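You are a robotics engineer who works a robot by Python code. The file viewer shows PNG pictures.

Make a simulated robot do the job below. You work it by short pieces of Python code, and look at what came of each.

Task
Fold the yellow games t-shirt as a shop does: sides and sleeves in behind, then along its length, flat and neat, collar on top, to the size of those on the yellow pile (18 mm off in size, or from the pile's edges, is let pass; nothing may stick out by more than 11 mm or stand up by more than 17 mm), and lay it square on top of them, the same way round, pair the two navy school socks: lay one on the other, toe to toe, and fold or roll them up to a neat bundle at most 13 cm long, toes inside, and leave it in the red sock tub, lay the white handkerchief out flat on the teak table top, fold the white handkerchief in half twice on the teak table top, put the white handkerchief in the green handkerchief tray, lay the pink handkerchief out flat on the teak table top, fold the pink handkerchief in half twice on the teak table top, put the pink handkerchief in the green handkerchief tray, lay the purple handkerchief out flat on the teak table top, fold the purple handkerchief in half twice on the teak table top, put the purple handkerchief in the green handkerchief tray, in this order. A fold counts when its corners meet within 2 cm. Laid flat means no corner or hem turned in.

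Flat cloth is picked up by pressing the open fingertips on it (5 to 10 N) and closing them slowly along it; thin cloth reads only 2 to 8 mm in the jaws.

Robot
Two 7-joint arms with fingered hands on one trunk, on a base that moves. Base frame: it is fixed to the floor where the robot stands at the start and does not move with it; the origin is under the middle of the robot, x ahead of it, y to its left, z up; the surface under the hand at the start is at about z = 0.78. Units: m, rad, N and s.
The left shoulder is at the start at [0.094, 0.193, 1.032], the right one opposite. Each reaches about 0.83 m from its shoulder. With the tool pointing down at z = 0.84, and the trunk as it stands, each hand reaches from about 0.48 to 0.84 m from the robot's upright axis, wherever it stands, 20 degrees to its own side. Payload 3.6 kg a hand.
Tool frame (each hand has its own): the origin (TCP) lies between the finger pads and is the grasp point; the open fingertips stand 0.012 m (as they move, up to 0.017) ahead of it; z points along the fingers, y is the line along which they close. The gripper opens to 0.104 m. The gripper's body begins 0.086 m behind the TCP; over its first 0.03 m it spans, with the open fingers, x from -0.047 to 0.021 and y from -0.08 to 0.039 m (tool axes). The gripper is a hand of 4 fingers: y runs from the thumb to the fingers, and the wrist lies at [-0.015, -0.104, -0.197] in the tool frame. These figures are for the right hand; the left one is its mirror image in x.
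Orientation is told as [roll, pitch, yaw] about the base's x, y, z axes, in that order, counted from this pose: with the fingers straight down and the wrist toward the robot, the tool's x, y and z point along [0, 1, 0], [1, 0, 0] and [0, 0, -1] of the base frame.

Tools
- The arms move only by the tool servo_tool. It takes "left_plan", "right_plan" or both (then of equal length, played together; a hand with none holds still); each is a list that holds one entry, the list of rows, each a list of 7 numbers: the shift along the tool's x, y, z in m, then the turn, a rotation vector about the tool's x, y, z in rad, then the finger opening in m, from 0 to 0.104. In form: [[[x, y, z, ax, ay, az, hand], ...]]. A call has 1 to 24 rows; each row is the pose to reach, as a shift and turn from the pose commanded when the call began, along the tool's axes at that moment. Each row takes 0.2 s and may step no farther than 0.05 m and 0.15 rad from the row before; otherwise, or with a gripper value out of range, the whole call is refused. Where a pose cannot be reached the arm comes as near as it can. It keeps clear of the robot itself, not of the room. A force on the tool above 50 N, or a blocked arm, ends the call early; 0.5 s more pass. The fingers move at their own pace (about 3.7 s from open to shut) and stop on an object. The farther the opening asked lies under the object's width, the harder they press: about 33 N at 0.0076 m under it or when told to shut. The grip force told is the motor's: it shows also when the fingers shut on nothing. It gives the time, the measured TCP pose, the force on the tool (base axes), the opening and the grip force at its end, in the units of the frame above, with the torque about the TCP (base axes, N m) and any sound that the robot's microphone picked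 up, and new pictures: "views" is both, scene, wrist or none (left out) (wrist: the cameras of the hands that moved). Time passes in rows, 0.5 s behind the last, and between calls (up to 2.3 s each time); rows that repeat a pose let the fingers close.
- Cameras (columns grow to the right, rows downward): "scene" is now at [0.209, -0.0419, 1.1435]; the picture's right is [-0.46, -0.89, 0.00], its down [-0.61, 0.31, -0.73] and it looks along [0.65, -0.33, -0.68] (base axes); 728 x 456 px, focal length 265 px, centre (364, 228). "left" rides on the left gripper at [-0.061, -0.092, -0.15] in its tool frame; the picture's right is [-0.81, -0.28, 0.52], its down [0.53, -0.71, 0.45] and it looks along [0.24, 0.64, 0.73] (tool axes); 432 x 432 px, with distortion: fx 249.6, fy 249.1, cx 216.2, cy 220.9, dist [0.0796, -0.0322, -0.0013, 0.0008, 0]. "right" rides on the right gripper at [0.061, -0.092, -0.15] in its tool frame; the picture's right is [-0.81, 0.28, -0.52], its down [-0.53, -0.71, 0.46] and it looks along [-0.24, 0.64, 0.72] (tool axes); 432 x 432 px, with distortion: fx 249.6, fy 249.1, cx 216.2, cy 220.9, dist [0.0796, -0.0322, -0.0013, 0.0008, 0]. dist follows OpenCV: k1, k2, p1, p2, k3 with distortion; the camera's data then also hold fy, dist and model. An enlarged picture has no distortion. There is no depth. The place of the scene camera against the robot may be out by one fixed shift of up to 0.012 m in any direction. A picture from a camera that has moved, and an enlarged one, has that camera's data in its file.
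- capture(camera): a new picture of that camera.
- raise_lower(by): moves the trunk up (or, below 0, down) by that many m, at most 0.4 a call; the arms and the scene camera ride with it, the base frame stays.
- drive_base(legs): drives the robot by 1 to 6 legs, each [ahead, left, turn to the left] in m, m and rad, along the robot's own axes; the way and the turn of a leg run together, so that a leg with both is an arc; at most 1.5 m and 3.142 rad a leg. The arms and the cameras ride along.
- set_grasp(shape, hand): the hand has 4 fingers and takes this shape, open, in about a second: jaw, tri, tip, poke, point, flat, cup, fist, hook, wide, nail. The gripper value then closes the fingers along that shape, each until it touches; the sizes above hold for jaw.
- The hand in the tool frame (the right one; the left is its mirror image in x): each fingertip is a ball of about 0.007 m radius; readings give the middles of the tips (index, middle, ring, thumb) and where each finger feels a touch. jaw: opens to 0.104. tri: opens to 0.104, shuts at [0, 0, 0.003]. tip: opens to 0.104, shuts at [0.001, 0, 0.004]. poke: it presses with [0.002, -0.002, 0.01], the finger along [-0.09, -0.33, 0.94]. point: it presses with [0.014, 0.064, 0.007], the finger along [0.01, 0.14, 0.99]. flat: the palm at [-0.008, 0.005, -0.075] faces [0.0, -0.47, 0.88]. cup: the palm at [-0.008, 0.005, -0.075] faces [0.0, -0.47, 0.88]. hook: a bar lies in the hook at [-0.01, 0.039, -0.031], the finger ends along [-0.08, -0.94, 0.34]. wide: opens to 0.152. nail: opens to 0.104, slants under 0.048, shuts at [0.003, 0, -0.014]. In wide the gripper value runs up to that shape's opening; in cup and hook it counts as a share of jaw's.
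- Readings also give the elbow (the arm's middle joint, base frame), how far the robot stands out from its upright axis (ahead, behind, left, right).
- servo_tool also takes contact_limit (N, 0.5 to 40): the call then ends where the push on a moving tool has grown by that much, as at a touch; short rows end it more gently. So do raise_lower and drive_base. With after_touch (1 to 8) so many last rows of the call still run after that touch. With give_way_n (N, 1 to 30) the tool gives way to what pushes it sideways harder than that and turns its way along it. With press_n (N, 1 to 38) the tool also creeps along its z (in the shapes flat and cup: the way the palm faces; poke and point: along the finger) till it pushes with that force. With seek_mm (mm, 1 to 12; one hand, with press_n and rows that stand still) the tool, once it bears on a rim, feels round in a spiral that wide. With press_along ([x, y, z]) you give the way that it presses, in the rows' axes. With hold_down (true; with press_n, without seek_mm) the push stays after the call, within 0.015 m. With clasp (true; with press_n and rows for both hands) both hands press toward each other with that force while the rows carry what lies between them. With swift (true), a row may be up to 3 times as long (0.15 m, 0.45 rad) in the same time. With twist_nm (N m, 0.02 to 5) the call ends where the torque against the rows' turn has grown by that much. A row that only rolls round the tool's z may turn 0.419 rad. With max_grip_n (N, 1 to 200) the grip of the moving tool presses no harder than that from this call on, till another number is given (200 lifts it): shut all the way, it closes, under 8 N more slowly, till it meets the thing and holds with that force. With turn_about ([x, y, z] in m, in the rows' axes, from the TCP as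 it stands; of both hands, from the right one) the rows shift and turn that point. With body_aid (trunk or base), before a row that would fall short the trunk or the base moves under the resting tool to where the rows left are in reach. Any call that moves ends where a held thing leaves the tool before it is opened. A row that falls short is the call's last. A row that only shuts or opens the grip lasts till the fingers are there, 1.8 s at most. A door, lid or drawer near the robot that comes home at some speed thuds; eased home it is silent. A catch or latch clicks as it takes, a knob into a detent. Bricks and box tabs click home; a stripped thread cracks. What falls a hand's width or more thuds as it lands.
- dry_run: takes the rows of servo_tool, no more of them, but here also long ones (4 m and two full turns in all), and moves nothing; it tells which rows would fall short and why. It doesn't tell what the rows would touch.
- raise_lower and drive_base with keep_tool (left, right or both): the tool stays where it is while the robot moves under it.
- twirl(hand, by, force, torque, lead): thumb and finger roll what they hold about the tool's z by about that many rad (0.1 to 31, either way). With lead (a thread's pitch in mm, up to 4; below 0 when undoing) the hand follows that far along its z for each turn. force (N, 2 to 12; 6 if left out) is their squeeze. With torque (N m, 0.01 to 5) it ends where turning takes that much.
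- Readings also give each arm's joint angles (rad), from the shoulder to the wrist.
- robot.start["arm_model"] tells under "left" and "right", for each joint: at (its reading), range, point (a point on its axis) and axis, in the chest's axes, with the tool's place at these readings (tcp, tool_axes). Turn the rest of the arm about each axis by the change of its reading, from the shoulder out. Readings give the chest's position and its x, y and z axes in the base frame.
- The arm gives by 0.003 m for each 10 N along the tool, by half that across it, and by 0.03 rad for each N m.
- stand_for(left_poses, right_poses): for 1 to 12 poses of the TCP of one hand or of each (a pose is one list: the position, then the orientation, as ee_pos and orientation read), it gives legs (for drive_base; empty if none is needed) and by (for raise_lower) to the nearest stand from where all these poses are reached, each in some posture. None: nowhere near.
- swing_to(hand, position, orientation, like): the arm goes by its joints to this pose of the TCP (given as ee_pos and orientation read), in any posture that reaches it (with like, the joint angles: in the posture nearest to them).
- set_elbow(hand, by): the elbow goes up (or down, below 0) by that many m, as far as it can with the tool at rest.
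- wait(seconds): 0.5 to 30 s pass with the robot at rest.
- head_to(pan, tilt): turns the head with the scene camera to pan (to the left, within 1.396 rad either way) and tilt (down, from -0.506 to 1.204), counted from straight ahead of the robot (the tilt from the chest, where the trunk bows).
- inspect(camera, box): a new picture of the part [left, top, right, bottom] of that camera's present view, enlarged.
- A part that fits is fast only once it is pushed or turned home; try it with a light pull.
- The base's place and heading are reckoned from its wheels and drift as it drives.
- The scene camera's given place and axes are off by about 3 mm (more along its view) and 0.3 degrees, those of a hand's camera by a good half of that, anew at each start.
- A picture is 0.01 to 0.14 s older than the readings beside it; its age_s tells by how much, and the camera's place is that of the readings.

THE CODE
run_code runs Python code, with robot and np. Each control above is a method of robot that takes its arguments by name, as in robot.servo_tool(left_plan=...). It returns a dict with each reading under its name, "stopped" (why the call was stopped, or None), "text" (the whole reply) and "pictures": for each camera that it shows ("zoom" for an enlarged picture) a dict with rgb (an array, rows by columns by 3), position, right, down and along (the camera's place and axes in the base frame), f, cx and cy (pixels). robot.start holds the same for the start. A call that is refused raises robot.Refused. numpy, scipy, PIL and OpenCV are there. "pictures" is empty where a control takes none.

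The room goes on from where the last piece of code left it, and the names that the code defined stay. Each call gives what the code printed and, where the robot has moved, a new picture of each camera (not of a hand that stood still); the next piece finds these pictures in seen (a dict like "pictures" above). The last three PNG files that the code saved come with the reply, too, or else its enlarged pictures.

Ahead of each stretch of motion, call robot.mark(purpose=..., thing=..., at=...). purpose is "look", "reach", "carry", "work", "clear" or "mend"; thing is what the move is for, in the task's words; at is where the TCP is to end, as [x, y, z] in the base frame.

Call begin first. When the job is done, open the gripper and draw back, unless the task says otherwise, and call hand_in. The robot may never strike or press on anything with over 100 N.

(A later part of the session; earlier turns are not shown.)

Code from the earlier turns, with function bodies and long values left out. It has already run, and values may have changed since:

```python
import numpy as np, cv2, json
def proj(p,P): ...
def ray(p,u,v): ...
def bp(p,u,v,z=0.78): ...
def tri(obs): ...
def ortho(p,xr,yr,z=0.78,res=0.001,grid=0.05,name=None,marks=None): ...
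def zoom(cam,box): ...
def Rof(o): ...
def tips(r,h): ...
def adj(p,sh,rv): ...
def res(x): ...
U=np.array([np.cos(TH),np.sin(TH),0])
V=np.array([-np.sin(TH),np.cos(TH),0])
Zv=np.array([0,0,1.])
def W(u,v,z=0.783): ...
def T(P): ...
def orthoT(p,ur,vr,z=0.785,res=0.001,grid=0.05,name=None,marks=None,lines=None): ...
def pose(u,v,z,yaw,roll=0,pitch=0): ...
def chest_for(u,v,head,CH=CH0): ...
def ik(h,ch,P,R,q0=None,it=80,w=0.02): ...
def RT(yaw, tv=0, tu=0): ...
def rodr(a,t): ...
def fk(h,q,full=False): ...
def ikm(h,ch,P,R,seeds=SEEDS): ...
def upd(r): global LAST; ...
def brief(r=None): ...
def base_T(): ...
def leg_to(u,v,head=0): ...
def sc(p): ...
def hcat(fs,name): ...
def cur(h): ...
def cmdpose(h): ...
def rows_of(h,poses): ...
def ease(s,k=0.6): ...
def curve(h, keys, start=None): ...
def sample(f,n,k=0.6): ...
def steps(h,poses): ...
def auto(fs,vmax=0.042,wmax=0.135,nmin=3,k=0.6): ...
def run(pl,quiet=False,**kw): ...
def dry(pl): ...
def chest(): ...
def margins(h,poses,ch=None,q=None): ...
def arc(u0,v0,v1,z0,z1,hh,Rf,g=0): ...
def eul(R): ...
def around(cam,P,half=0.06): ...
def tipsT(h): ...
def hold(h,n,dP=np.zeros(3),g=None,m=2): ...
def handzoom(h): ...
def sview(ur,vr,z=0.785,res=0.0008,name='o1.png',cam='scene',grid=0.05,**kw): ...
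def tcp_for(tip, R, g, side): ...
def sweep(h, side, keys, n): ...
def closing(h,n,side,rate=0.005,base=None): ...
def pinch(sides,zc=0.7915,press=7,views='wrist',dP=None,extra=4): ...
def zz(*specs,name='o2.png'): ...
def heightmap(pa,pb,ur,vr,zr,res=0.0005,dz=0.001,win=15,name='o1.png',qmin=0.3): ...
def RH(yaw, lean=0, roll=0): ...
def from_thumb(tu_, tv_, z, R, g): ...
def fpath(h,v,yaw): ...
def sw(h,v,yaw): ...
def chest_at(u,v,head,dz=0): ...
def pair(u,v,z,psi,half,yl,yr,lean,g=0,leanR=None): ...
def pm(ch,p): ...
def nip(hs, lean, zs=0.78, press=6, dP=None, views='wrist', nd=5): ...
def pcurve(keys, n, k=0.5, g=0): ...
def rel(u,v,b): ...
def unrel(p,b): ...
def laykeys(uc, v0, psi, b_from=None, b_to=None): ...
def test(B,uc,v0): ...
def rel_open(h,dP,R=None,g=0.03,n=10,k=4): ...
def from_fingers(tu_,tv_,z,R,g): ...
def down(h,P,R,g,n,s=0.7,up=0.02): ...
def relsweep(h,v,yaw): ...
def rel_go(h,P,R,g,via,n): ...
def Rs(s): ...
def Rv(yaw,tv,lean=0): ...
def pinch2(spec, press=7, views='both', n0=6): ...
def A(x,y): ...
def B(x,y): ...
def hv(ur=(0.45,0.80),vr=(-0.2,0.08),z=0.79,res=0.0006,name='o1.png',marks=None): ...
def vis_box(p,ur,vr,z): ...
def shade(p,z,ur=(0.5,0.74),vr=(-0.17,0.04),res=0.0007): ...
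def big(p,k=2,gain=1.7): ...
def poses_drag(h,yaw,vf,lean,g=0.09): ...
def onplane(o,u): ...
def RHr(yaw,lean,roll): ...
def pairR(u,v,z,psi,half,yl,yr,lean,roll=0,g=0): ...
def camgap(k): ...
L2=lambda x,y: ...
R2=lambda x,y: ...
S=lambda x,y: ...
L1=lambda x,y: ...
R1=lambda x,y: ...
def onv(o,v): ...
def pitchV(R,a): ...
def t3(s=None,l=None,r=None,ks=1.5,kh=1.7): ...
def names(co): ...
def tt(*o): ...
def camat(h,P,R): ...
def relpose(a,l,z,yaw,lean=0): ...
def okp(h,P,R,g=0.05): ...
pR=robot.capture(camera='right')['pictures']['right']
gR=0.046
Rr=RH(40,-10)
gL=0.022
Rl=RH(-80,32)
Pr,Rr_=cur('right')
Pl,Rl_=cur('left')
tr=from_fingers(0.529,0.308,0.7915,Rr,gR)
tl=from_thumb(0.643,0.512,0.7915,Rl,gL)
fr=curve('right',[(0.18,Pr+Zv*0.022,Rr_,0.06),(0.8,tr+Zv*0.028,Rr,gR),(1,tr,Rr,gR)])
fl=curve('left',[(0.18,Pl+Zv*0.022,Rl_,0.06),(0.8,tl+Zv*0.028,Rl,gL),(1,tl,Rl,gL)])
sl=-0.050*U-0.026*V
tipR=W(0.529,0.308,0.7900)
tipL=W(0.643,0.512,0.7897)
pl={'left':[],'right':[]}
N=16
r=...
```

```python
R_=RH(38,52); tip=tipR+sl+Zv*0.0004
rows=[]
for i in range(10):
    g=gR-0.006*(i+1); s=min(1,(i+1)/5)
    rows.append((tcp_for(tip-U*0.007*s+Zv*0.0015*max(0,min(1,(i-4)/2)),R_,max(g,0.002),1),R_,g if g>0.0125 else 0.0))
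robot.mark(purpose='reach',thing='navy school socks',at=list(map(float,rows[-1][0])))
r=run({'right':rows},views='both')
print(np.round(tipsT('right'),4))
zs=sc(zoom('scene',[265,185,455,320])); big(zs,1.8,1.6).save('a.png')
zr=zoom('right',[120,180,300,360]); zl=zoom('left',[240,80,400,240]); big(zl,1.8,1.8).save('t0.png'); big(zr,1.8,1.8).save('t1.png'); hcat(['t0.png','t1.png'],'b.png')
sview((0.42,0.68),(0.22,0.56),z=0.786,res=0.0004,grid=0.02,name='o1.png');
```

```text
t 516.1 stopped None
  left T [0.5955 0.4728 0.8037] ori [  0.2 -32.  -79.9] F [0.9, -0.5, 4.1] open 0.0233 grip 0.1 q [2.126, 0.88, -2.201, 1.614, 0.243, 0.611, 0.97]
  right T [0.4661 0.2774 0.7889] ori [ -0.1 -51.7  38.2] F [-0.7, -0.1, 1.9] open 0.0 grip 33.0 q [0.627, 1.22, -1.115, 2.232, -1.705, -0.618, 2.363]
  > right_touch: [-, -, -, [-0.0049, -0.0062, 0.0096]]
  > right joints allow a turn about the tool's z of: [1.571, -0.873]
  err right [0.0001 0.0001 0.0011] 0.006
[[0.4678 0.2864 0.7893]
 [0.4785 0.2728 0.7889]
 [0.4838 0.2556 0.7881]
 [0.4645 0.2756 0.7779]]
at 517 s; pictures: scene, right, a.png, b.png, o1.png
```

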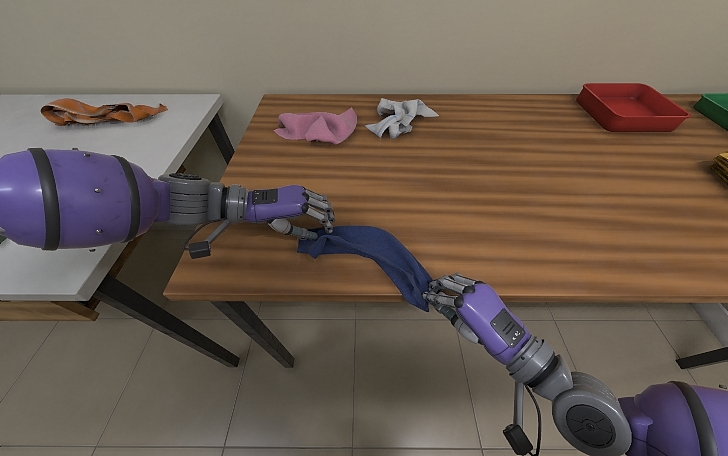

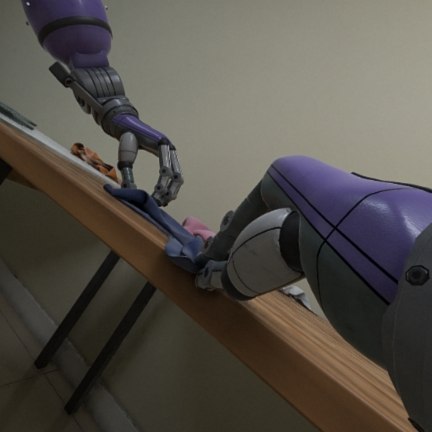

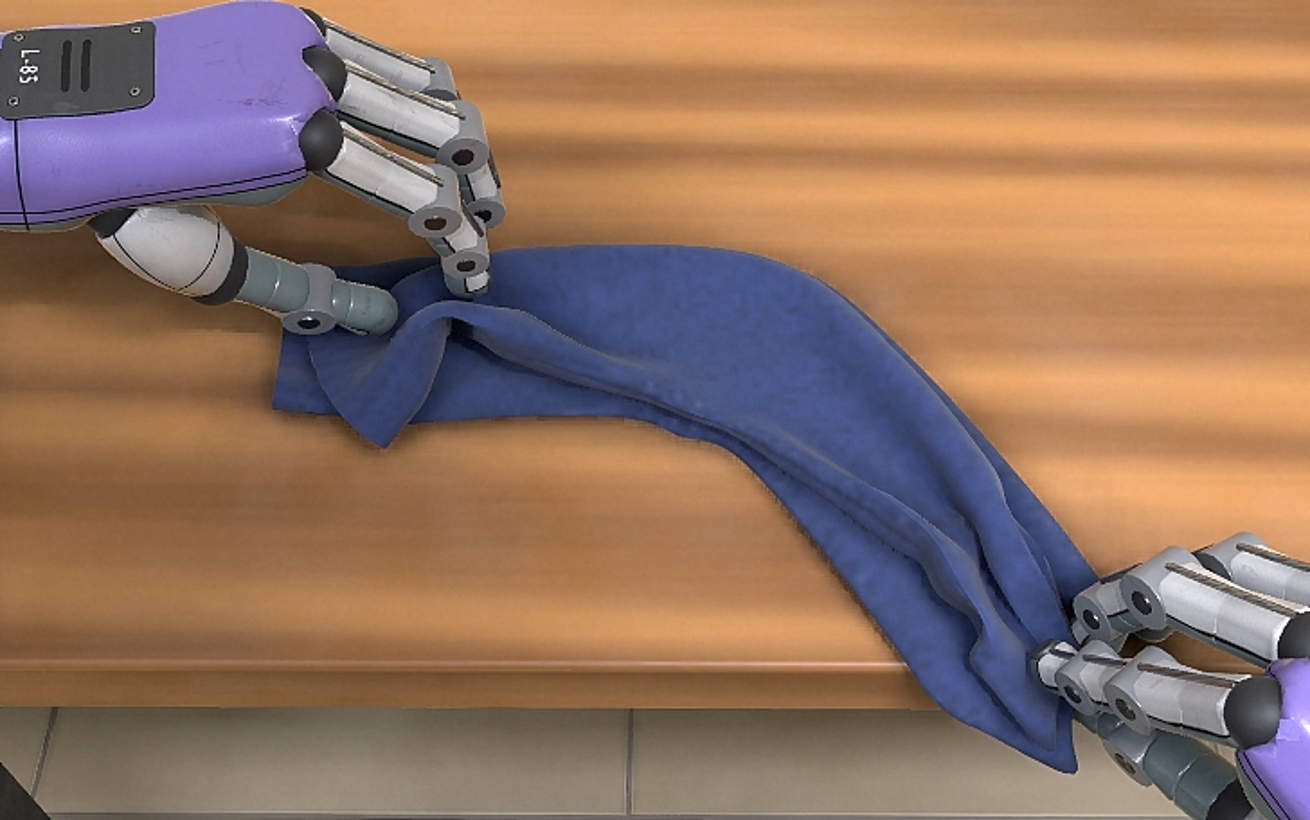

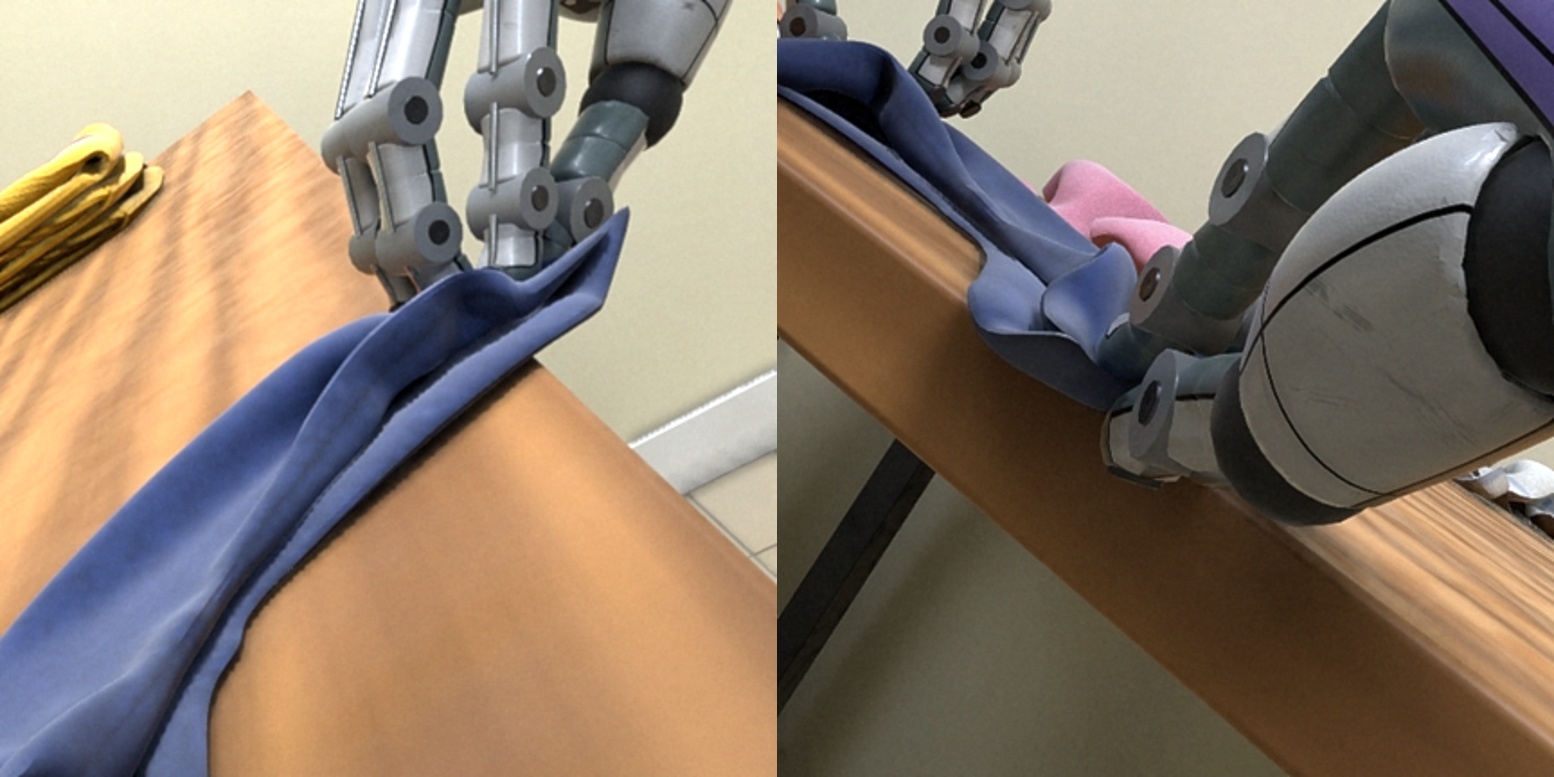

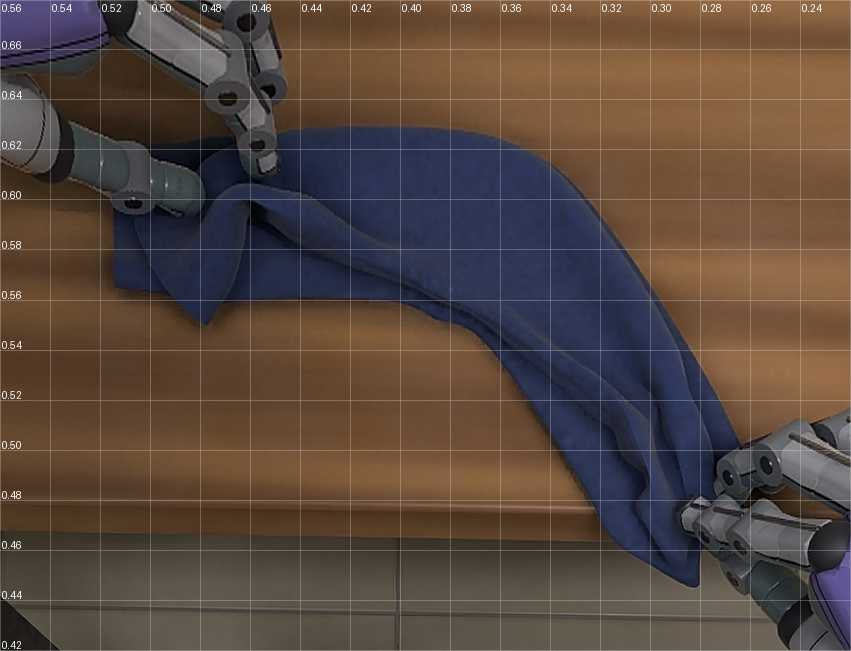

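```python
def hspheres(h,P,R,g):
    a=(g+0.014)/2; S=[]
    for x in (0.006,-0.011,-0.028):
        S+=[(x,a,0.003,0.008),(x*1.1,0.5*a+0.022,-0.018,0.011),(x*1.15,0.25*a+0.034,-0.042,0.012),(x*1.15,0.02,-0.085,0.014)]
    S+=[(0,-a,0.003,0.008),(0,-0.6*a-0.017,-0.014,0.011),(0,-0.3*a-0.04,-0.05,0.019),(-0.012,-0.015,-0.11,0.036),(-0.014,-0.055,-0.15,0.038),(-0.015,-0.104,-0.197,0.048),(0.061,-0.092,-0.15,0.022),(0.03,-0.1,-0.17,0.02)]
    S=np.array(S); 
    if h=='left': S[:,0]*=-1
    return P+S[:,:3]@R.T,S[:,3]
def hgap(l,r):
    A,ra=hspheres('left',*l); B,rb=hspheres('right',*r)
    return round(float((np.linalg.norm(A[:,None]-B[None],axis=2)-ra[:,None]-rb[None]).min()),3)
def hlow(h,p):
    A,ra=hspheres(h,*p); return round(float((A[:,2]-ra).min()),3)
def gaps(pl): return [hgap(l,r) for l,r in zip(pl['left'],pl['right'])]
Pl,Rl_=cmdpose('left')
fr=curve('right',[(0.14,W(0.465,0.277,0.812),RH(38,47),0),(0.42,W(0.500,0.300,0.854),RH(42,20),0),(0.72,W(0.553,0.343,0.853),RH(52,-14),0),(1,W(0.577,0.372,0.813),RH(56,-38),0)])
fl=curve('left',[(0.70,Pl,Rl_,gL),(0.8,Pl+Zv*0.02+V*0.012,Rl_,gL),(1,Pl+Zv*0.045+V*0.06,RH(-80,25),0.04)])
pl=auto({'left':fl,'right':fr},wmax=0.14,k=0.4)
print(len(pl['left']),gaps(pl)); print(margins('right',pl['right'])); r=dry(pl)
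```

```text
19 [0.192, 0.192, 0.191, 0.189, 0.183, 0.173, 0.161, 0.147, 0.133, 0.113, 0.093, 0.075, 0.06, 0.054, 0.049, 0.049, 0.047, 0.048, 0.052]
[0.24, 0.21, 0.16, 0.11, 0.04, -0.021, -0.033, -0.014, 0.06, 0.16, 0.28, 0.41, 0.55, 0.64, 0.61, 0.58, 0.56, 0.54, 0.52]
right hand would fall short: row 7, 8 (row 7: joint 4 at its end (1 is at the shoulder); short by 0.016 m and 0.105 rad; another posture of the arm reaches the last pose; with body_aid the robot looks for a place from which the rows are in reach)
left fingertips at the last pose, as now bent (base frame): [[0.709, 0.336, 0.851], [0.726, 0.334, 0.851], [0.743, 0.333, 0.854], [0.719, 0.369, 0.837]]
right fingertips at the last pose, as now bent (base frame): [[0.651, 0.208, 0.806], [0.662, 0.193, 0.806], [0.673, 0.18, 0.811], [0.65, 0.197, 0.813]]
at 517 s; pictures: scene
```

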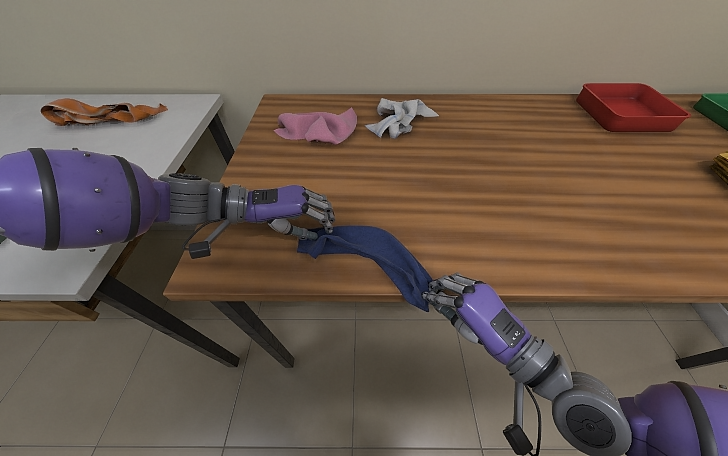

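```python
for y1,y2,l1,l2,zz_ in [(46,54,44,14,0.850),(50,60,44,14,0.848),(52,64,42,10,0.846)]:
    fr=curve('right',[(0.17,W(0.467,0.278,0.812),RH(y1,l1),0),(0.46,W(0.505,0.303,zz_),RH(y2,l2),0),(0.74,W(0.555,0.345,0.850),RH(58,-16),0),(1,W(0.577,0.372,0.813),RH(56,-38),0)])
    pl=auto({'left':fl,'right':fr},wmax=0.14,k=0.4)
    print(len(pl['left']),min(gaps(pl)),margins('right',pl['right'])); r=dry(pl)
    if r['text'].startswith('every'): break
if r['text'].startswith('every'):
    robot.mark(purpose='work',thing='navy school socks',at=list(map(float,pl['right'][-1][0])))
    r=run(pl,views='both')
    zs=sc(zoom('scene',[265,175,455,310])); big(zs,1.8,1.6).save('a.png')
    pL=robot.capture(camera='left')['pictures']['left']; pR=robot.capture(camera='right')['pictures']['right']
    big(pL,1.8,1.8).save('t0.png'); big(pR,1.8,1.8).save('t1.png'); hcat(['t0.png','t1.png'],'b.png')
```

```text
17 0.046 [0.25, 0.22, 0.2, 0.15, 0.1, 0.07, 0.09, 0.15, 0.23, 0.34, 0.48, 0.61, 0.63, 0.59, 0.56, 0.54, 0.51]
every row is in reach
left fingertips at the last pose, as now bent (base frame): [[0.709, 0.336, 0.851], [0.726, 0.334, 0.851], [0.743, 0.333, 0.854], [0.719, 0.369, 0.837]]
right fingertips at the last pose, as now bent (base frame): [[0.651, 0.208, 0.806], [0.662, 0.193, 0.806], [0.673, 0.18, 0.811], [0.65, 0.197, 0.813]]
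t 520.9 stopped None
  left T [0.5957 0.5329 0.8476] ori [ -0.2 -25.  -80. ] F [0.0, -0.2, 0.1] open 0.0395 grip 0.0 q [2.311, 1.016, -2.222, 1.66, -0.117, 0.691, 1.354]
  right T [0.5777 0.371  0.8118] ori [ 0.1 38.  56.1] F [-0.3, -0.2, -0.3] open 0.0 grip 32.8 q [2.203, 0.208, -1.913, 1.408, 1.698, -1.276, 0.18]
  > left joints allow a turn about the tool's z of: [6.109, -4.014]
  > right joints allow a turn about the tool's z of: [1.571, -1.047]
  err left [ 0.0003  0.0004 -0.0001] 0.003
  err right [ 0.0007 -0.001  -0.0012] 0.002
at 521 s; pictures: scene, right, left, a.png, b.png
```

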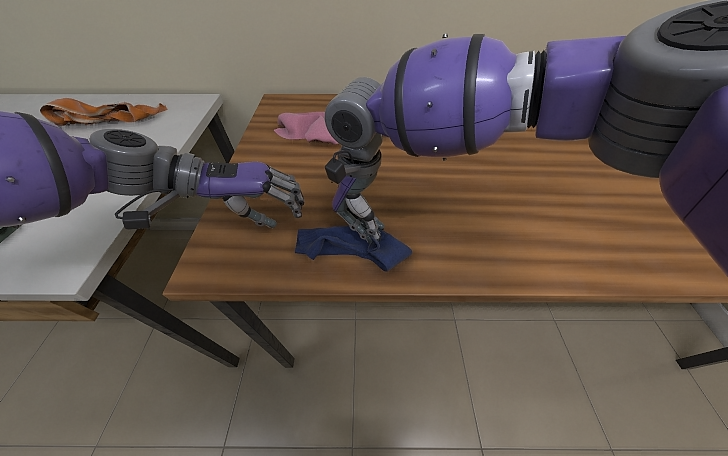

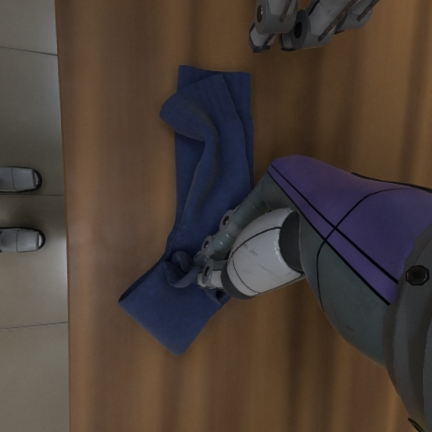

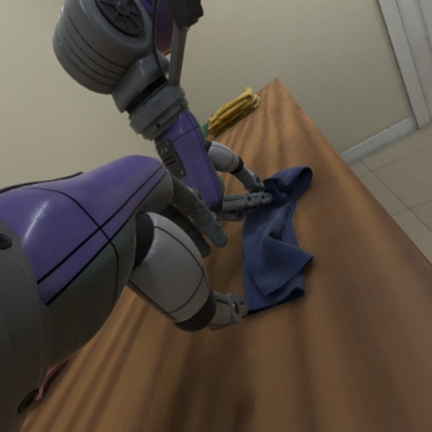

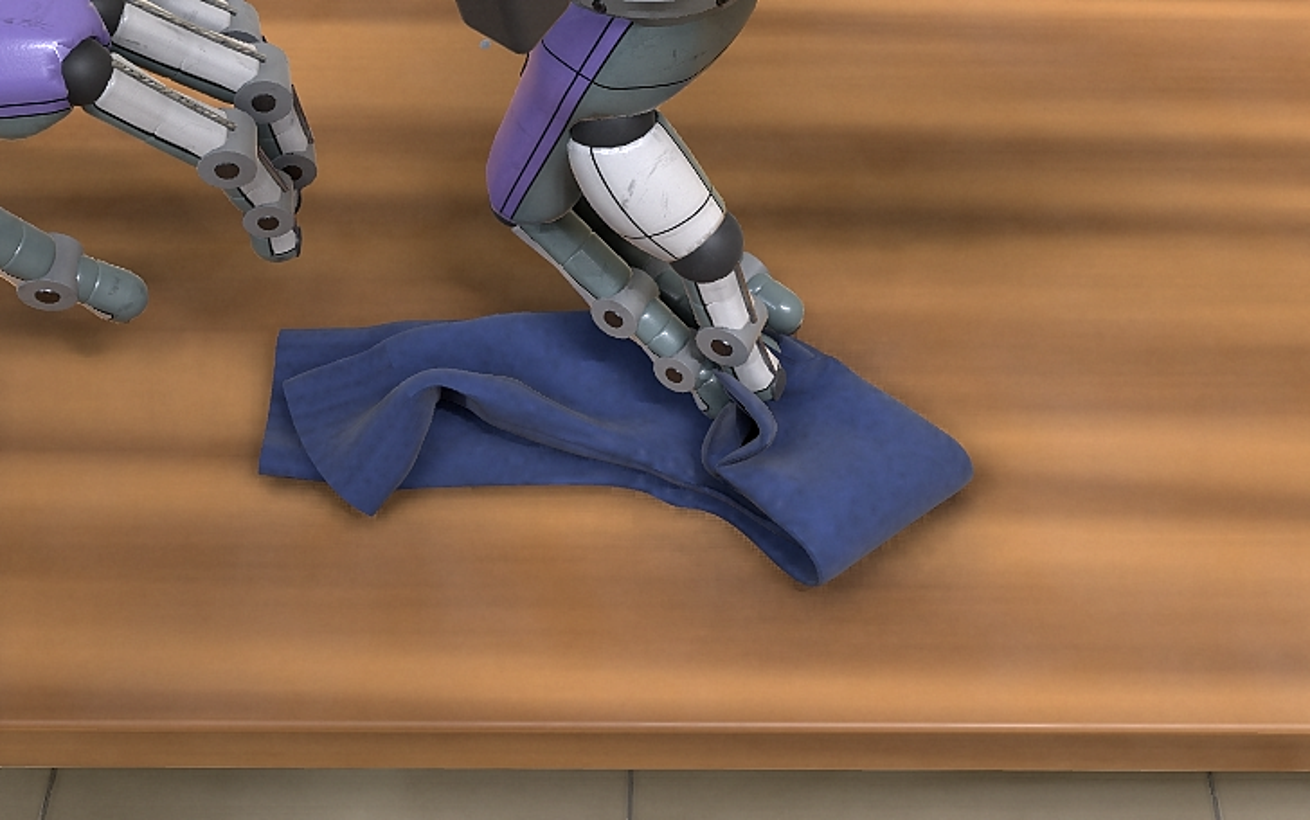

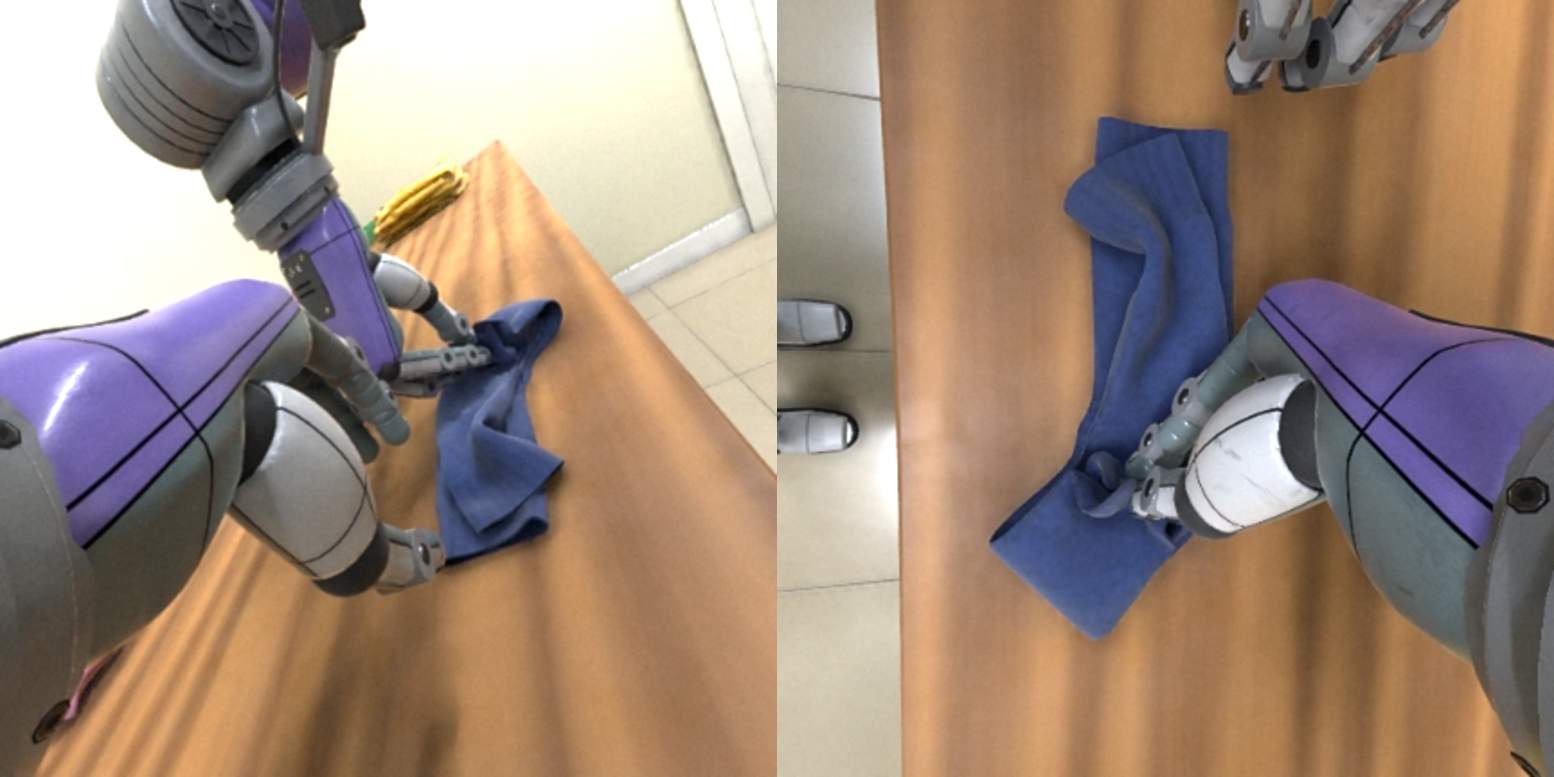

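```python
hv((0.48,0.66),(0.28,0.54),z=0.792,res=0.0005); print(np.round(tipsT('right'),4))
```

```text
[[0.5721 0.3761 0.8052]
 [0.5854 0.3633 0.8057]
 [0.6005 0.3547 0.8112]
 [0.5733 0.3659 0.8127]]
at 521 s; pictures: o1.png
```

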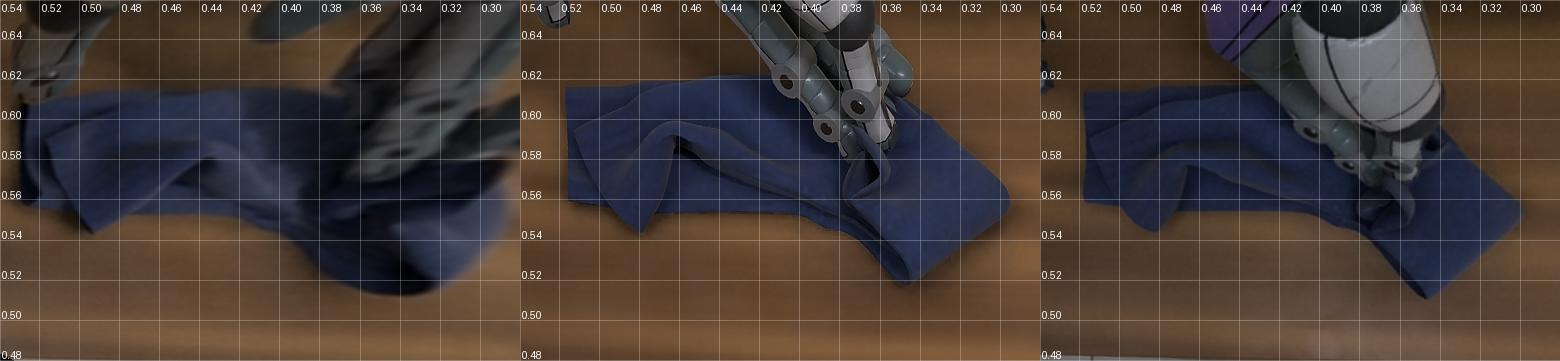

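```python
Pr,Rr=cur('right'); d=U*np.cos(np.radians(58))+V*np.sin(np.radians(58))
rows=[(Pr+d*0.006+Zv*0.001,Rr,0.0),(Pr+d*0.012+Zv*0.002,Rr,0.0)]
t0=rows[-1][0]+Rr@np.array([0,-0.0085,0.0035]); print(T(t0))
f=curve('right',[(0.35,t0+d*0.003+Zv*0.002,RH(56,-24),0.018),(0.7,t0+d*0.014-Zv*0.004,RH(56,-8),0.032),(1,W(0.591,0.394,0.803),RH(56,4),0.044)],start=(t0,Rr,0.003))
for i in range(9):
    p_,R_,g=f((i+1)/9); rows.append((tcp_for(p_,R_,g,-1),R_,max(g,0.013)))
print([hlow('right',p) for p in rows],[hgap((*cur('left'),0.04),p) for p in rows])
robot.mark(purpose='work',thing='navy school socks',at=list(map(float,rows[-1][0])))
r=run({'right':rows},views='both')
zs=sc(zoom('scene',[265,175,455,310])); big(zs,1.8,1.6).save('a.png')
pL=robot.capture(camera='left')['pictures']['left']; pR=robot.capture(camera='right')['pictures']['right']
big(pL,1.8,1.8).save('t0.png'); big(pR,1.8,1.8).save('t1.png'); hcat(['t0.png','t1.png'],'b.png')
```

```text
[0.57912176 0.37385533 0.8162731 ]
[0.798, 0.799, 0.797, 0.798, 0.798, 0.798, 0.798, 0.798, 0.799, 0.799, 0.795] [0.05, 0.045, 0.046, 0.047, 0.048, 0.049, 0.049, 0.045, 0.042, 0.04, 0.037]
t 523.6 stopped None
  left T [0.5958 0.5326 0.8475] ori [ -0.2 -25.  -80. ] F [0.3, -0.2, 0.2] open 0.0397 grip 0.0 q [2.307, 1.014, -2.222, 1.656, -0.113, 0.691, 1.351]
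  right T [0.6068 0.4181 0.8092] ori [-0.2 -4.1 55.9] F [-0.8, -0.2, -0.5] open 0.043 grip 0.1 q [2.082, 0.536, -1.85, 1.803, 1.101, -0.621, 0.52]
  > right joints allow a turn about the tool's z of: [2.793, -0.175]
  err right [-0.0002  0.0003  0.0007] 0.004
at 524 s; pictures: scene, right, a.png, b.png
```

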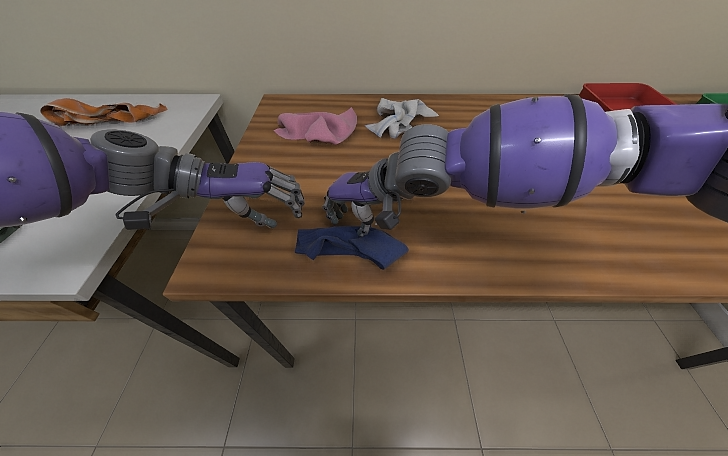

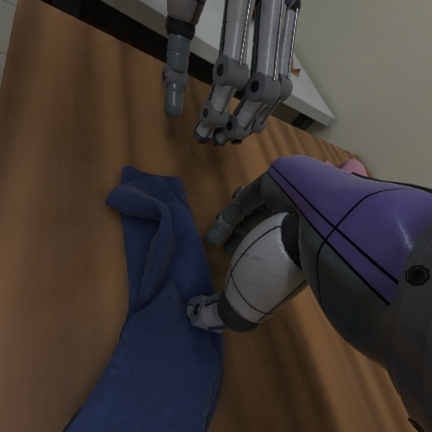

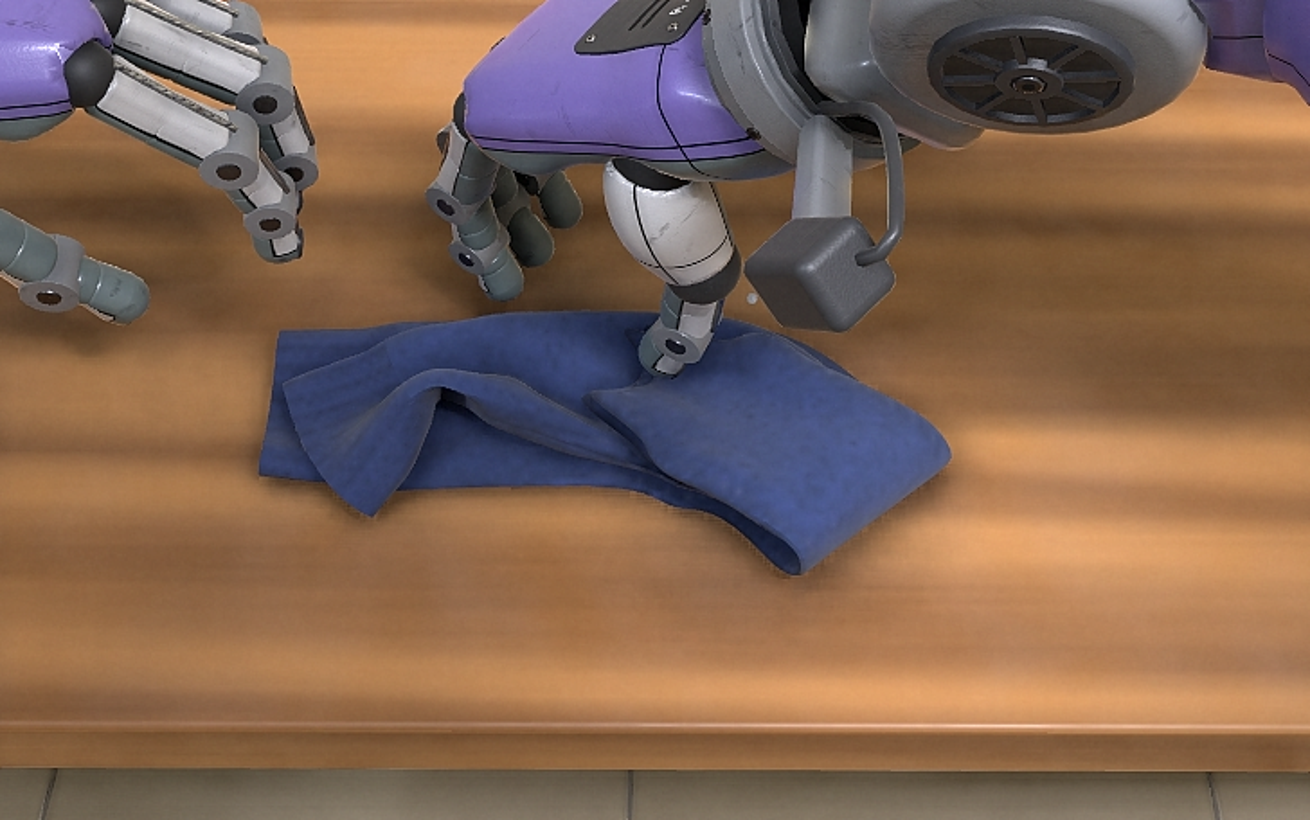

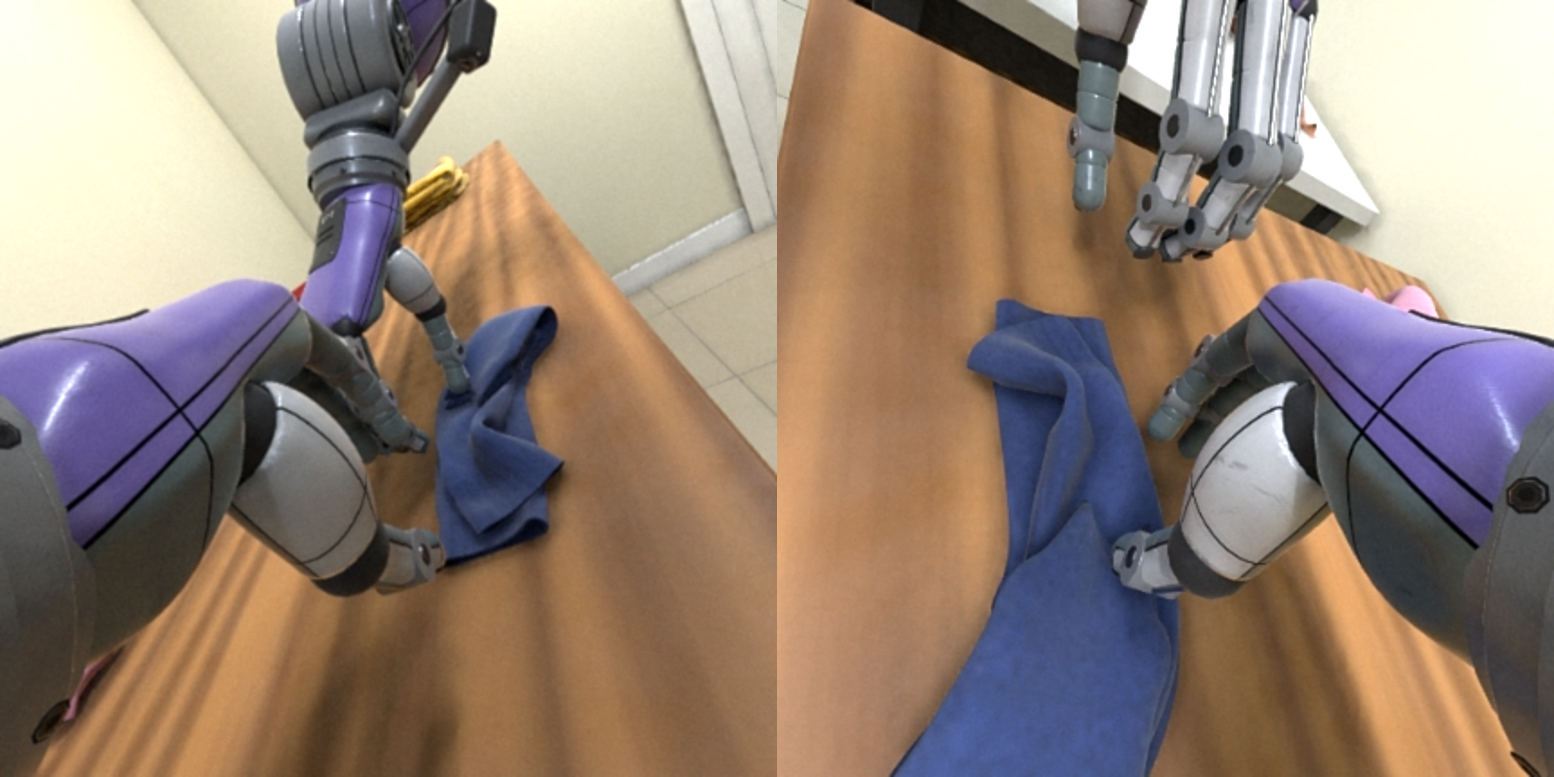

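```python
sview((0.48,0.66),(0.28,0.54),z=0.795,res=0.0004,grid=0.02,name='o1.png')
for yw in (80,90,100):
    print(yw,[(ln,okp('right',W(0.583,0.478,0.822),RH(yw,ln)),margins('right',[(W(0.583,0.478,0.822),RH(yw,ln),0)])[0]) for ln in (-15,-25,-35)])
print(okp('right',W(0.545,0.337,0.795),RH(47,8)))
```

```text
80 [(-15, True, 0.59), (-25, True, 0.46), (-35, True, 0.32)]
90 [(-15, True, 0.57), (-25, True, 0.45), (-35, True, 0.32)]
100 [(-15, True, 0.55), (-25, True, 0.44), (-35, True, 0.32)]
True
at 524 s; pictures: scene, o1.png
```

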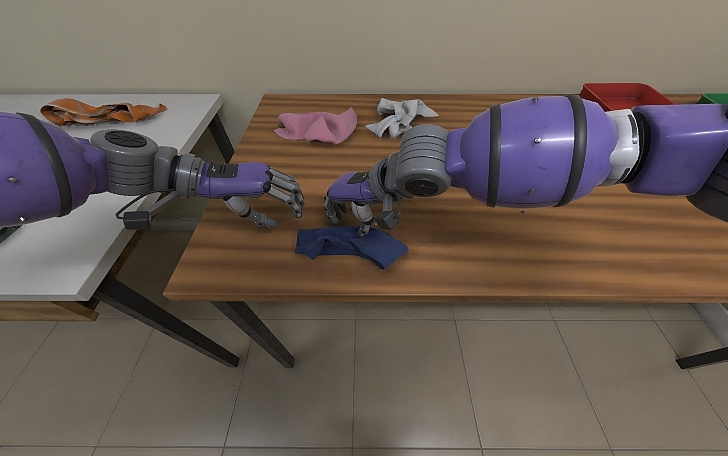

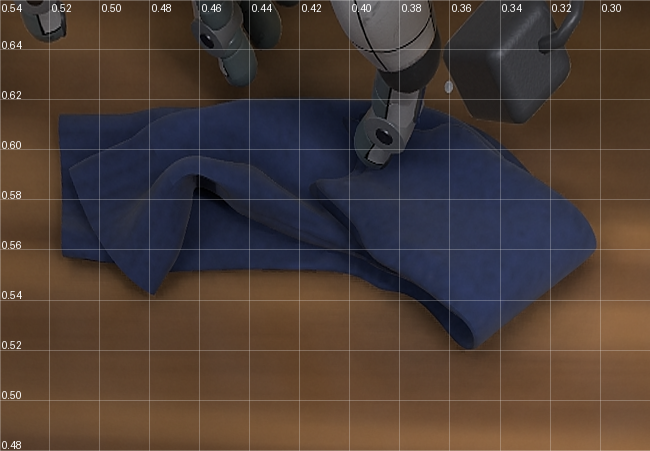

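```python
gR=0.035; Rr=RH(42,8); gL=0.03; Rl=RH(-80,32)
n_=np.array([np.cos(np.radians(40)),np.sin(np.radians(40))]); th=np.array([0.5385,0.327])-0.016*n_
tr=from_thumb(th[0],th[1],0.815,Rr,gR); tl=from_thumb(0.590,0.506,0.7900,Rl,gL)
Pr,Rr_=cur('right')
fr=curve('right',[(0.3,Pr+Zv*0.022-V*0.006,Rr_,0.04),(0.8,tr+Zv*0.014+U*0.004+V*0.004,Rr,gR),(1,tr,Rr,gR)])
fl=curve('left',[(0.25,None,None,gL),(0.75,tl+Zv*0.02+V*0.006,Rl,gL),(1,tl,Rl,gL)])
pl={'left':sample(fl,9),'right':sample(fr,9)}
print(gaps(pl)); r=dry(pl)
if r['text'].startswith('every'):
    robot.mark(purpose='reach',thing='navy school socks',at=list(map(float,tr)))
    r=run(pl,views='both')
    print(np.round(tipsT('right'),4))
    zs=sc(zoom('scene',[265,175,455,310])); big(zs,1.8,1.6).save('a.png')
    hv((0.48,0.66),(0.28,0.54),z=0.795,res=0.0005,marks=[tuple(t[:2]) for t in tipsT('right')])
```

```text
[0.038, 0.039, 0.043, 0.05, 0.065, 0.085, 0.093, 0.093, 0.093]
every row is in reach
left fingertips at the last pose, as now bent (base frame): [[0.694, 0.288, 0.815], [0.711, 0.286, 0.815], [0.728, 0.286, 0.818], [0.705, 0.334, 0.787]]
right fingertips at the last pose, as now bent (base frame): [[0.637, 0.192, 0.822], [0.644, 0.177, 0.822], [0.651, 0.162, 0.825], [0.587, 0.16, 0.814]]
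t 525.8 stopped None
  left T [0.5931 0.4897 0.8054] ori [ -0.1 -31.6 -80.2] F [0.4, 0.4, 2.8] open 0.0292 grip 0.1 q [2.042, 0.951, -2.058, 1.607, 0.03, 0.644, 1.131]
  right T [0.5441 0.3324 0.8213] ori [-0.1 -8.1 42. ] F [-0.8, -0.2, -0.4] open 0.0354 grip 0.1 q [1.984, 0.909, -1.791, 2.251, 0.649, -0.798, 0.953]
  > left joints allow a turn about the tool's z of: [6.283, -3.491]
  > right joints allow a turn about the tool's z of: [2.094, -0.349]
  err left [0.0002 0.0003 0.0008] 0.009
  err right [ 0.0002 -0.0003 -0.0006] 0.002
[[0.5588 0.3532 0.8211]
 [0.5703 0.3415 0.8215]
 [0.5819 0.3279 0.824 ]
 [0.5256 0.3168 0.8145]]
at 526 s; pictures: scene, right, left, a.png, o1.png
```

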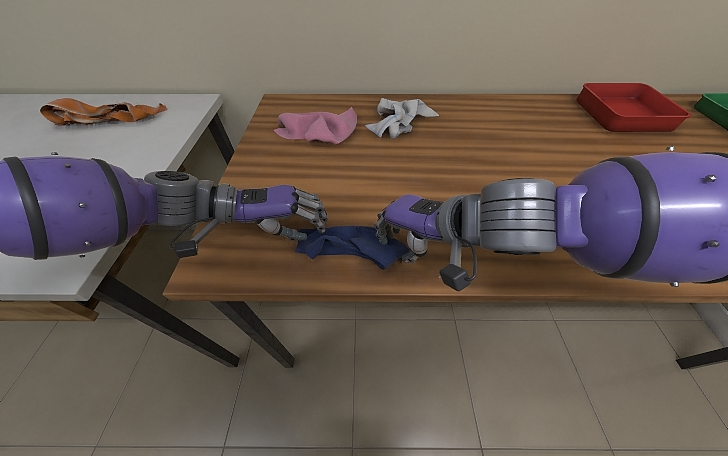

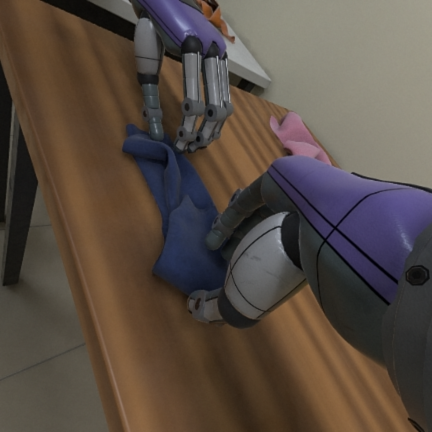

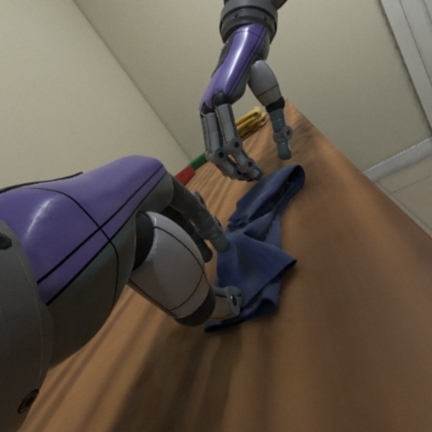

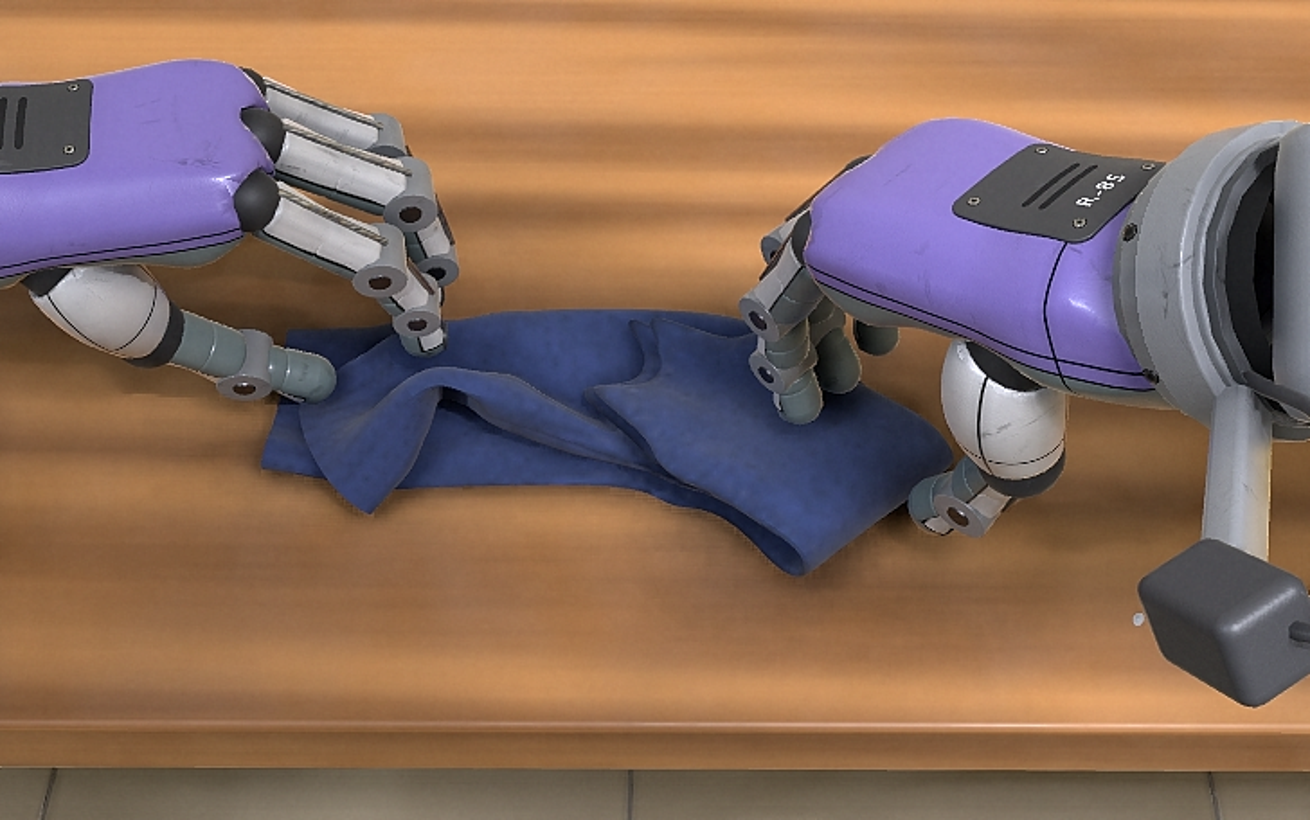

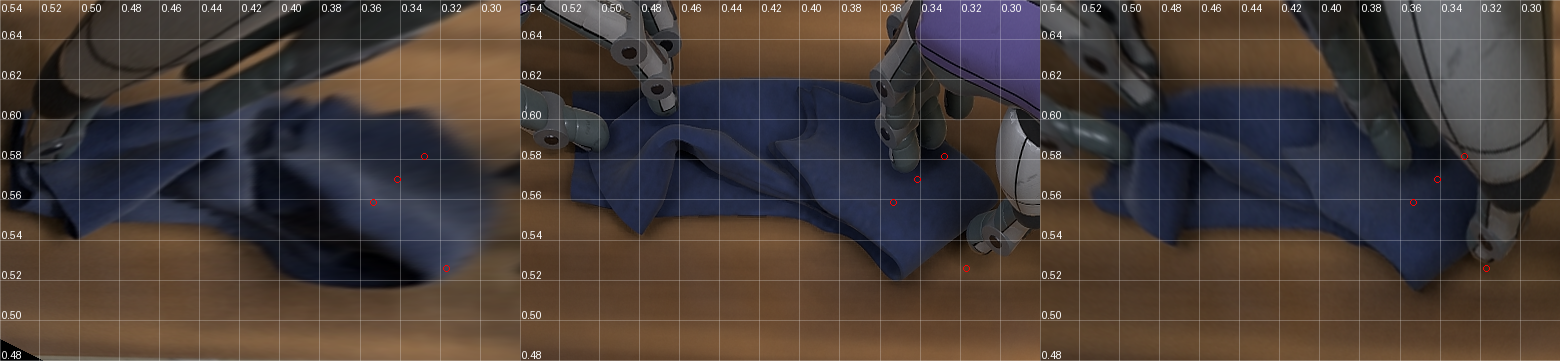

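```python
fg=np.array([0.5625,0.3490])
rows=[]
for z_ in (0.812,0.802,0.7962,0.7955): rows.append((from_fingers(fg[0],fg[1],z_,Rr,gR),Rr,gR))
for i in range(8):
    g=gR-0.005*(i+1); ge=max(g,0.004)
    rows.append((from_fingers(fg[0],fg[1],0.7893+(ge+0.014)*np.sin(np.radians(8))+0.0002,Rr,ge),Rr,g if g>0.0125 else 0.0))
robot.mark(purpose='reach',thing='navy school socks',at=list(map(float,rows[-1][0])))
r=run({'right':rows},views='both')
print(np.round(tipsT('right'),4))
zs=sc(zoom('scene',[265,175,455,310])); big(zs,1.8,1.6).save('a.png')
zr=zoom('right',[110,160,290,340]); zl=zoom('left',[190,120,350,280]); big(zl,1.8,1.8).save('t0.png'); big(zr,1.8,1.8).save('t1.png'); hcat(['t0.png','t1.png'],'b.png')
```

```text
t 528.8 stopped None
  left T [0.5929 0.4895 0.8059] ori [  0.  -31.6 -80.2] F [0.4, -0.8, 3.0] open 0.0304 grip 0.1 q [2.044, 0.951, -2.058, 1.611, 0.03, 0.642, 1.133]
  right T [0.5551 0.3428 0.7958] ori [ 0.2 -8.  42.1] F [-1.5, 0.6, 4.2] open 0.0095 grip 33.7 q [1.939, 0.848, -1.81, 2.166, 0.597, -0.761, 0.974]
  > right joints allow a turn about the tool's z of: [2.094, -0.524]
  err right [-0.0005  0.0001  0.0016] 0.003
[[0.5629 0.3554 0.7939]
 [0.5712 0.3423 0.7946]
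 [0.5796 0.3276 0.7959]
 [0.5519 0.3413 0.7962]]
at 529 s; pictures: scene, right, left, a.png, b.png
```

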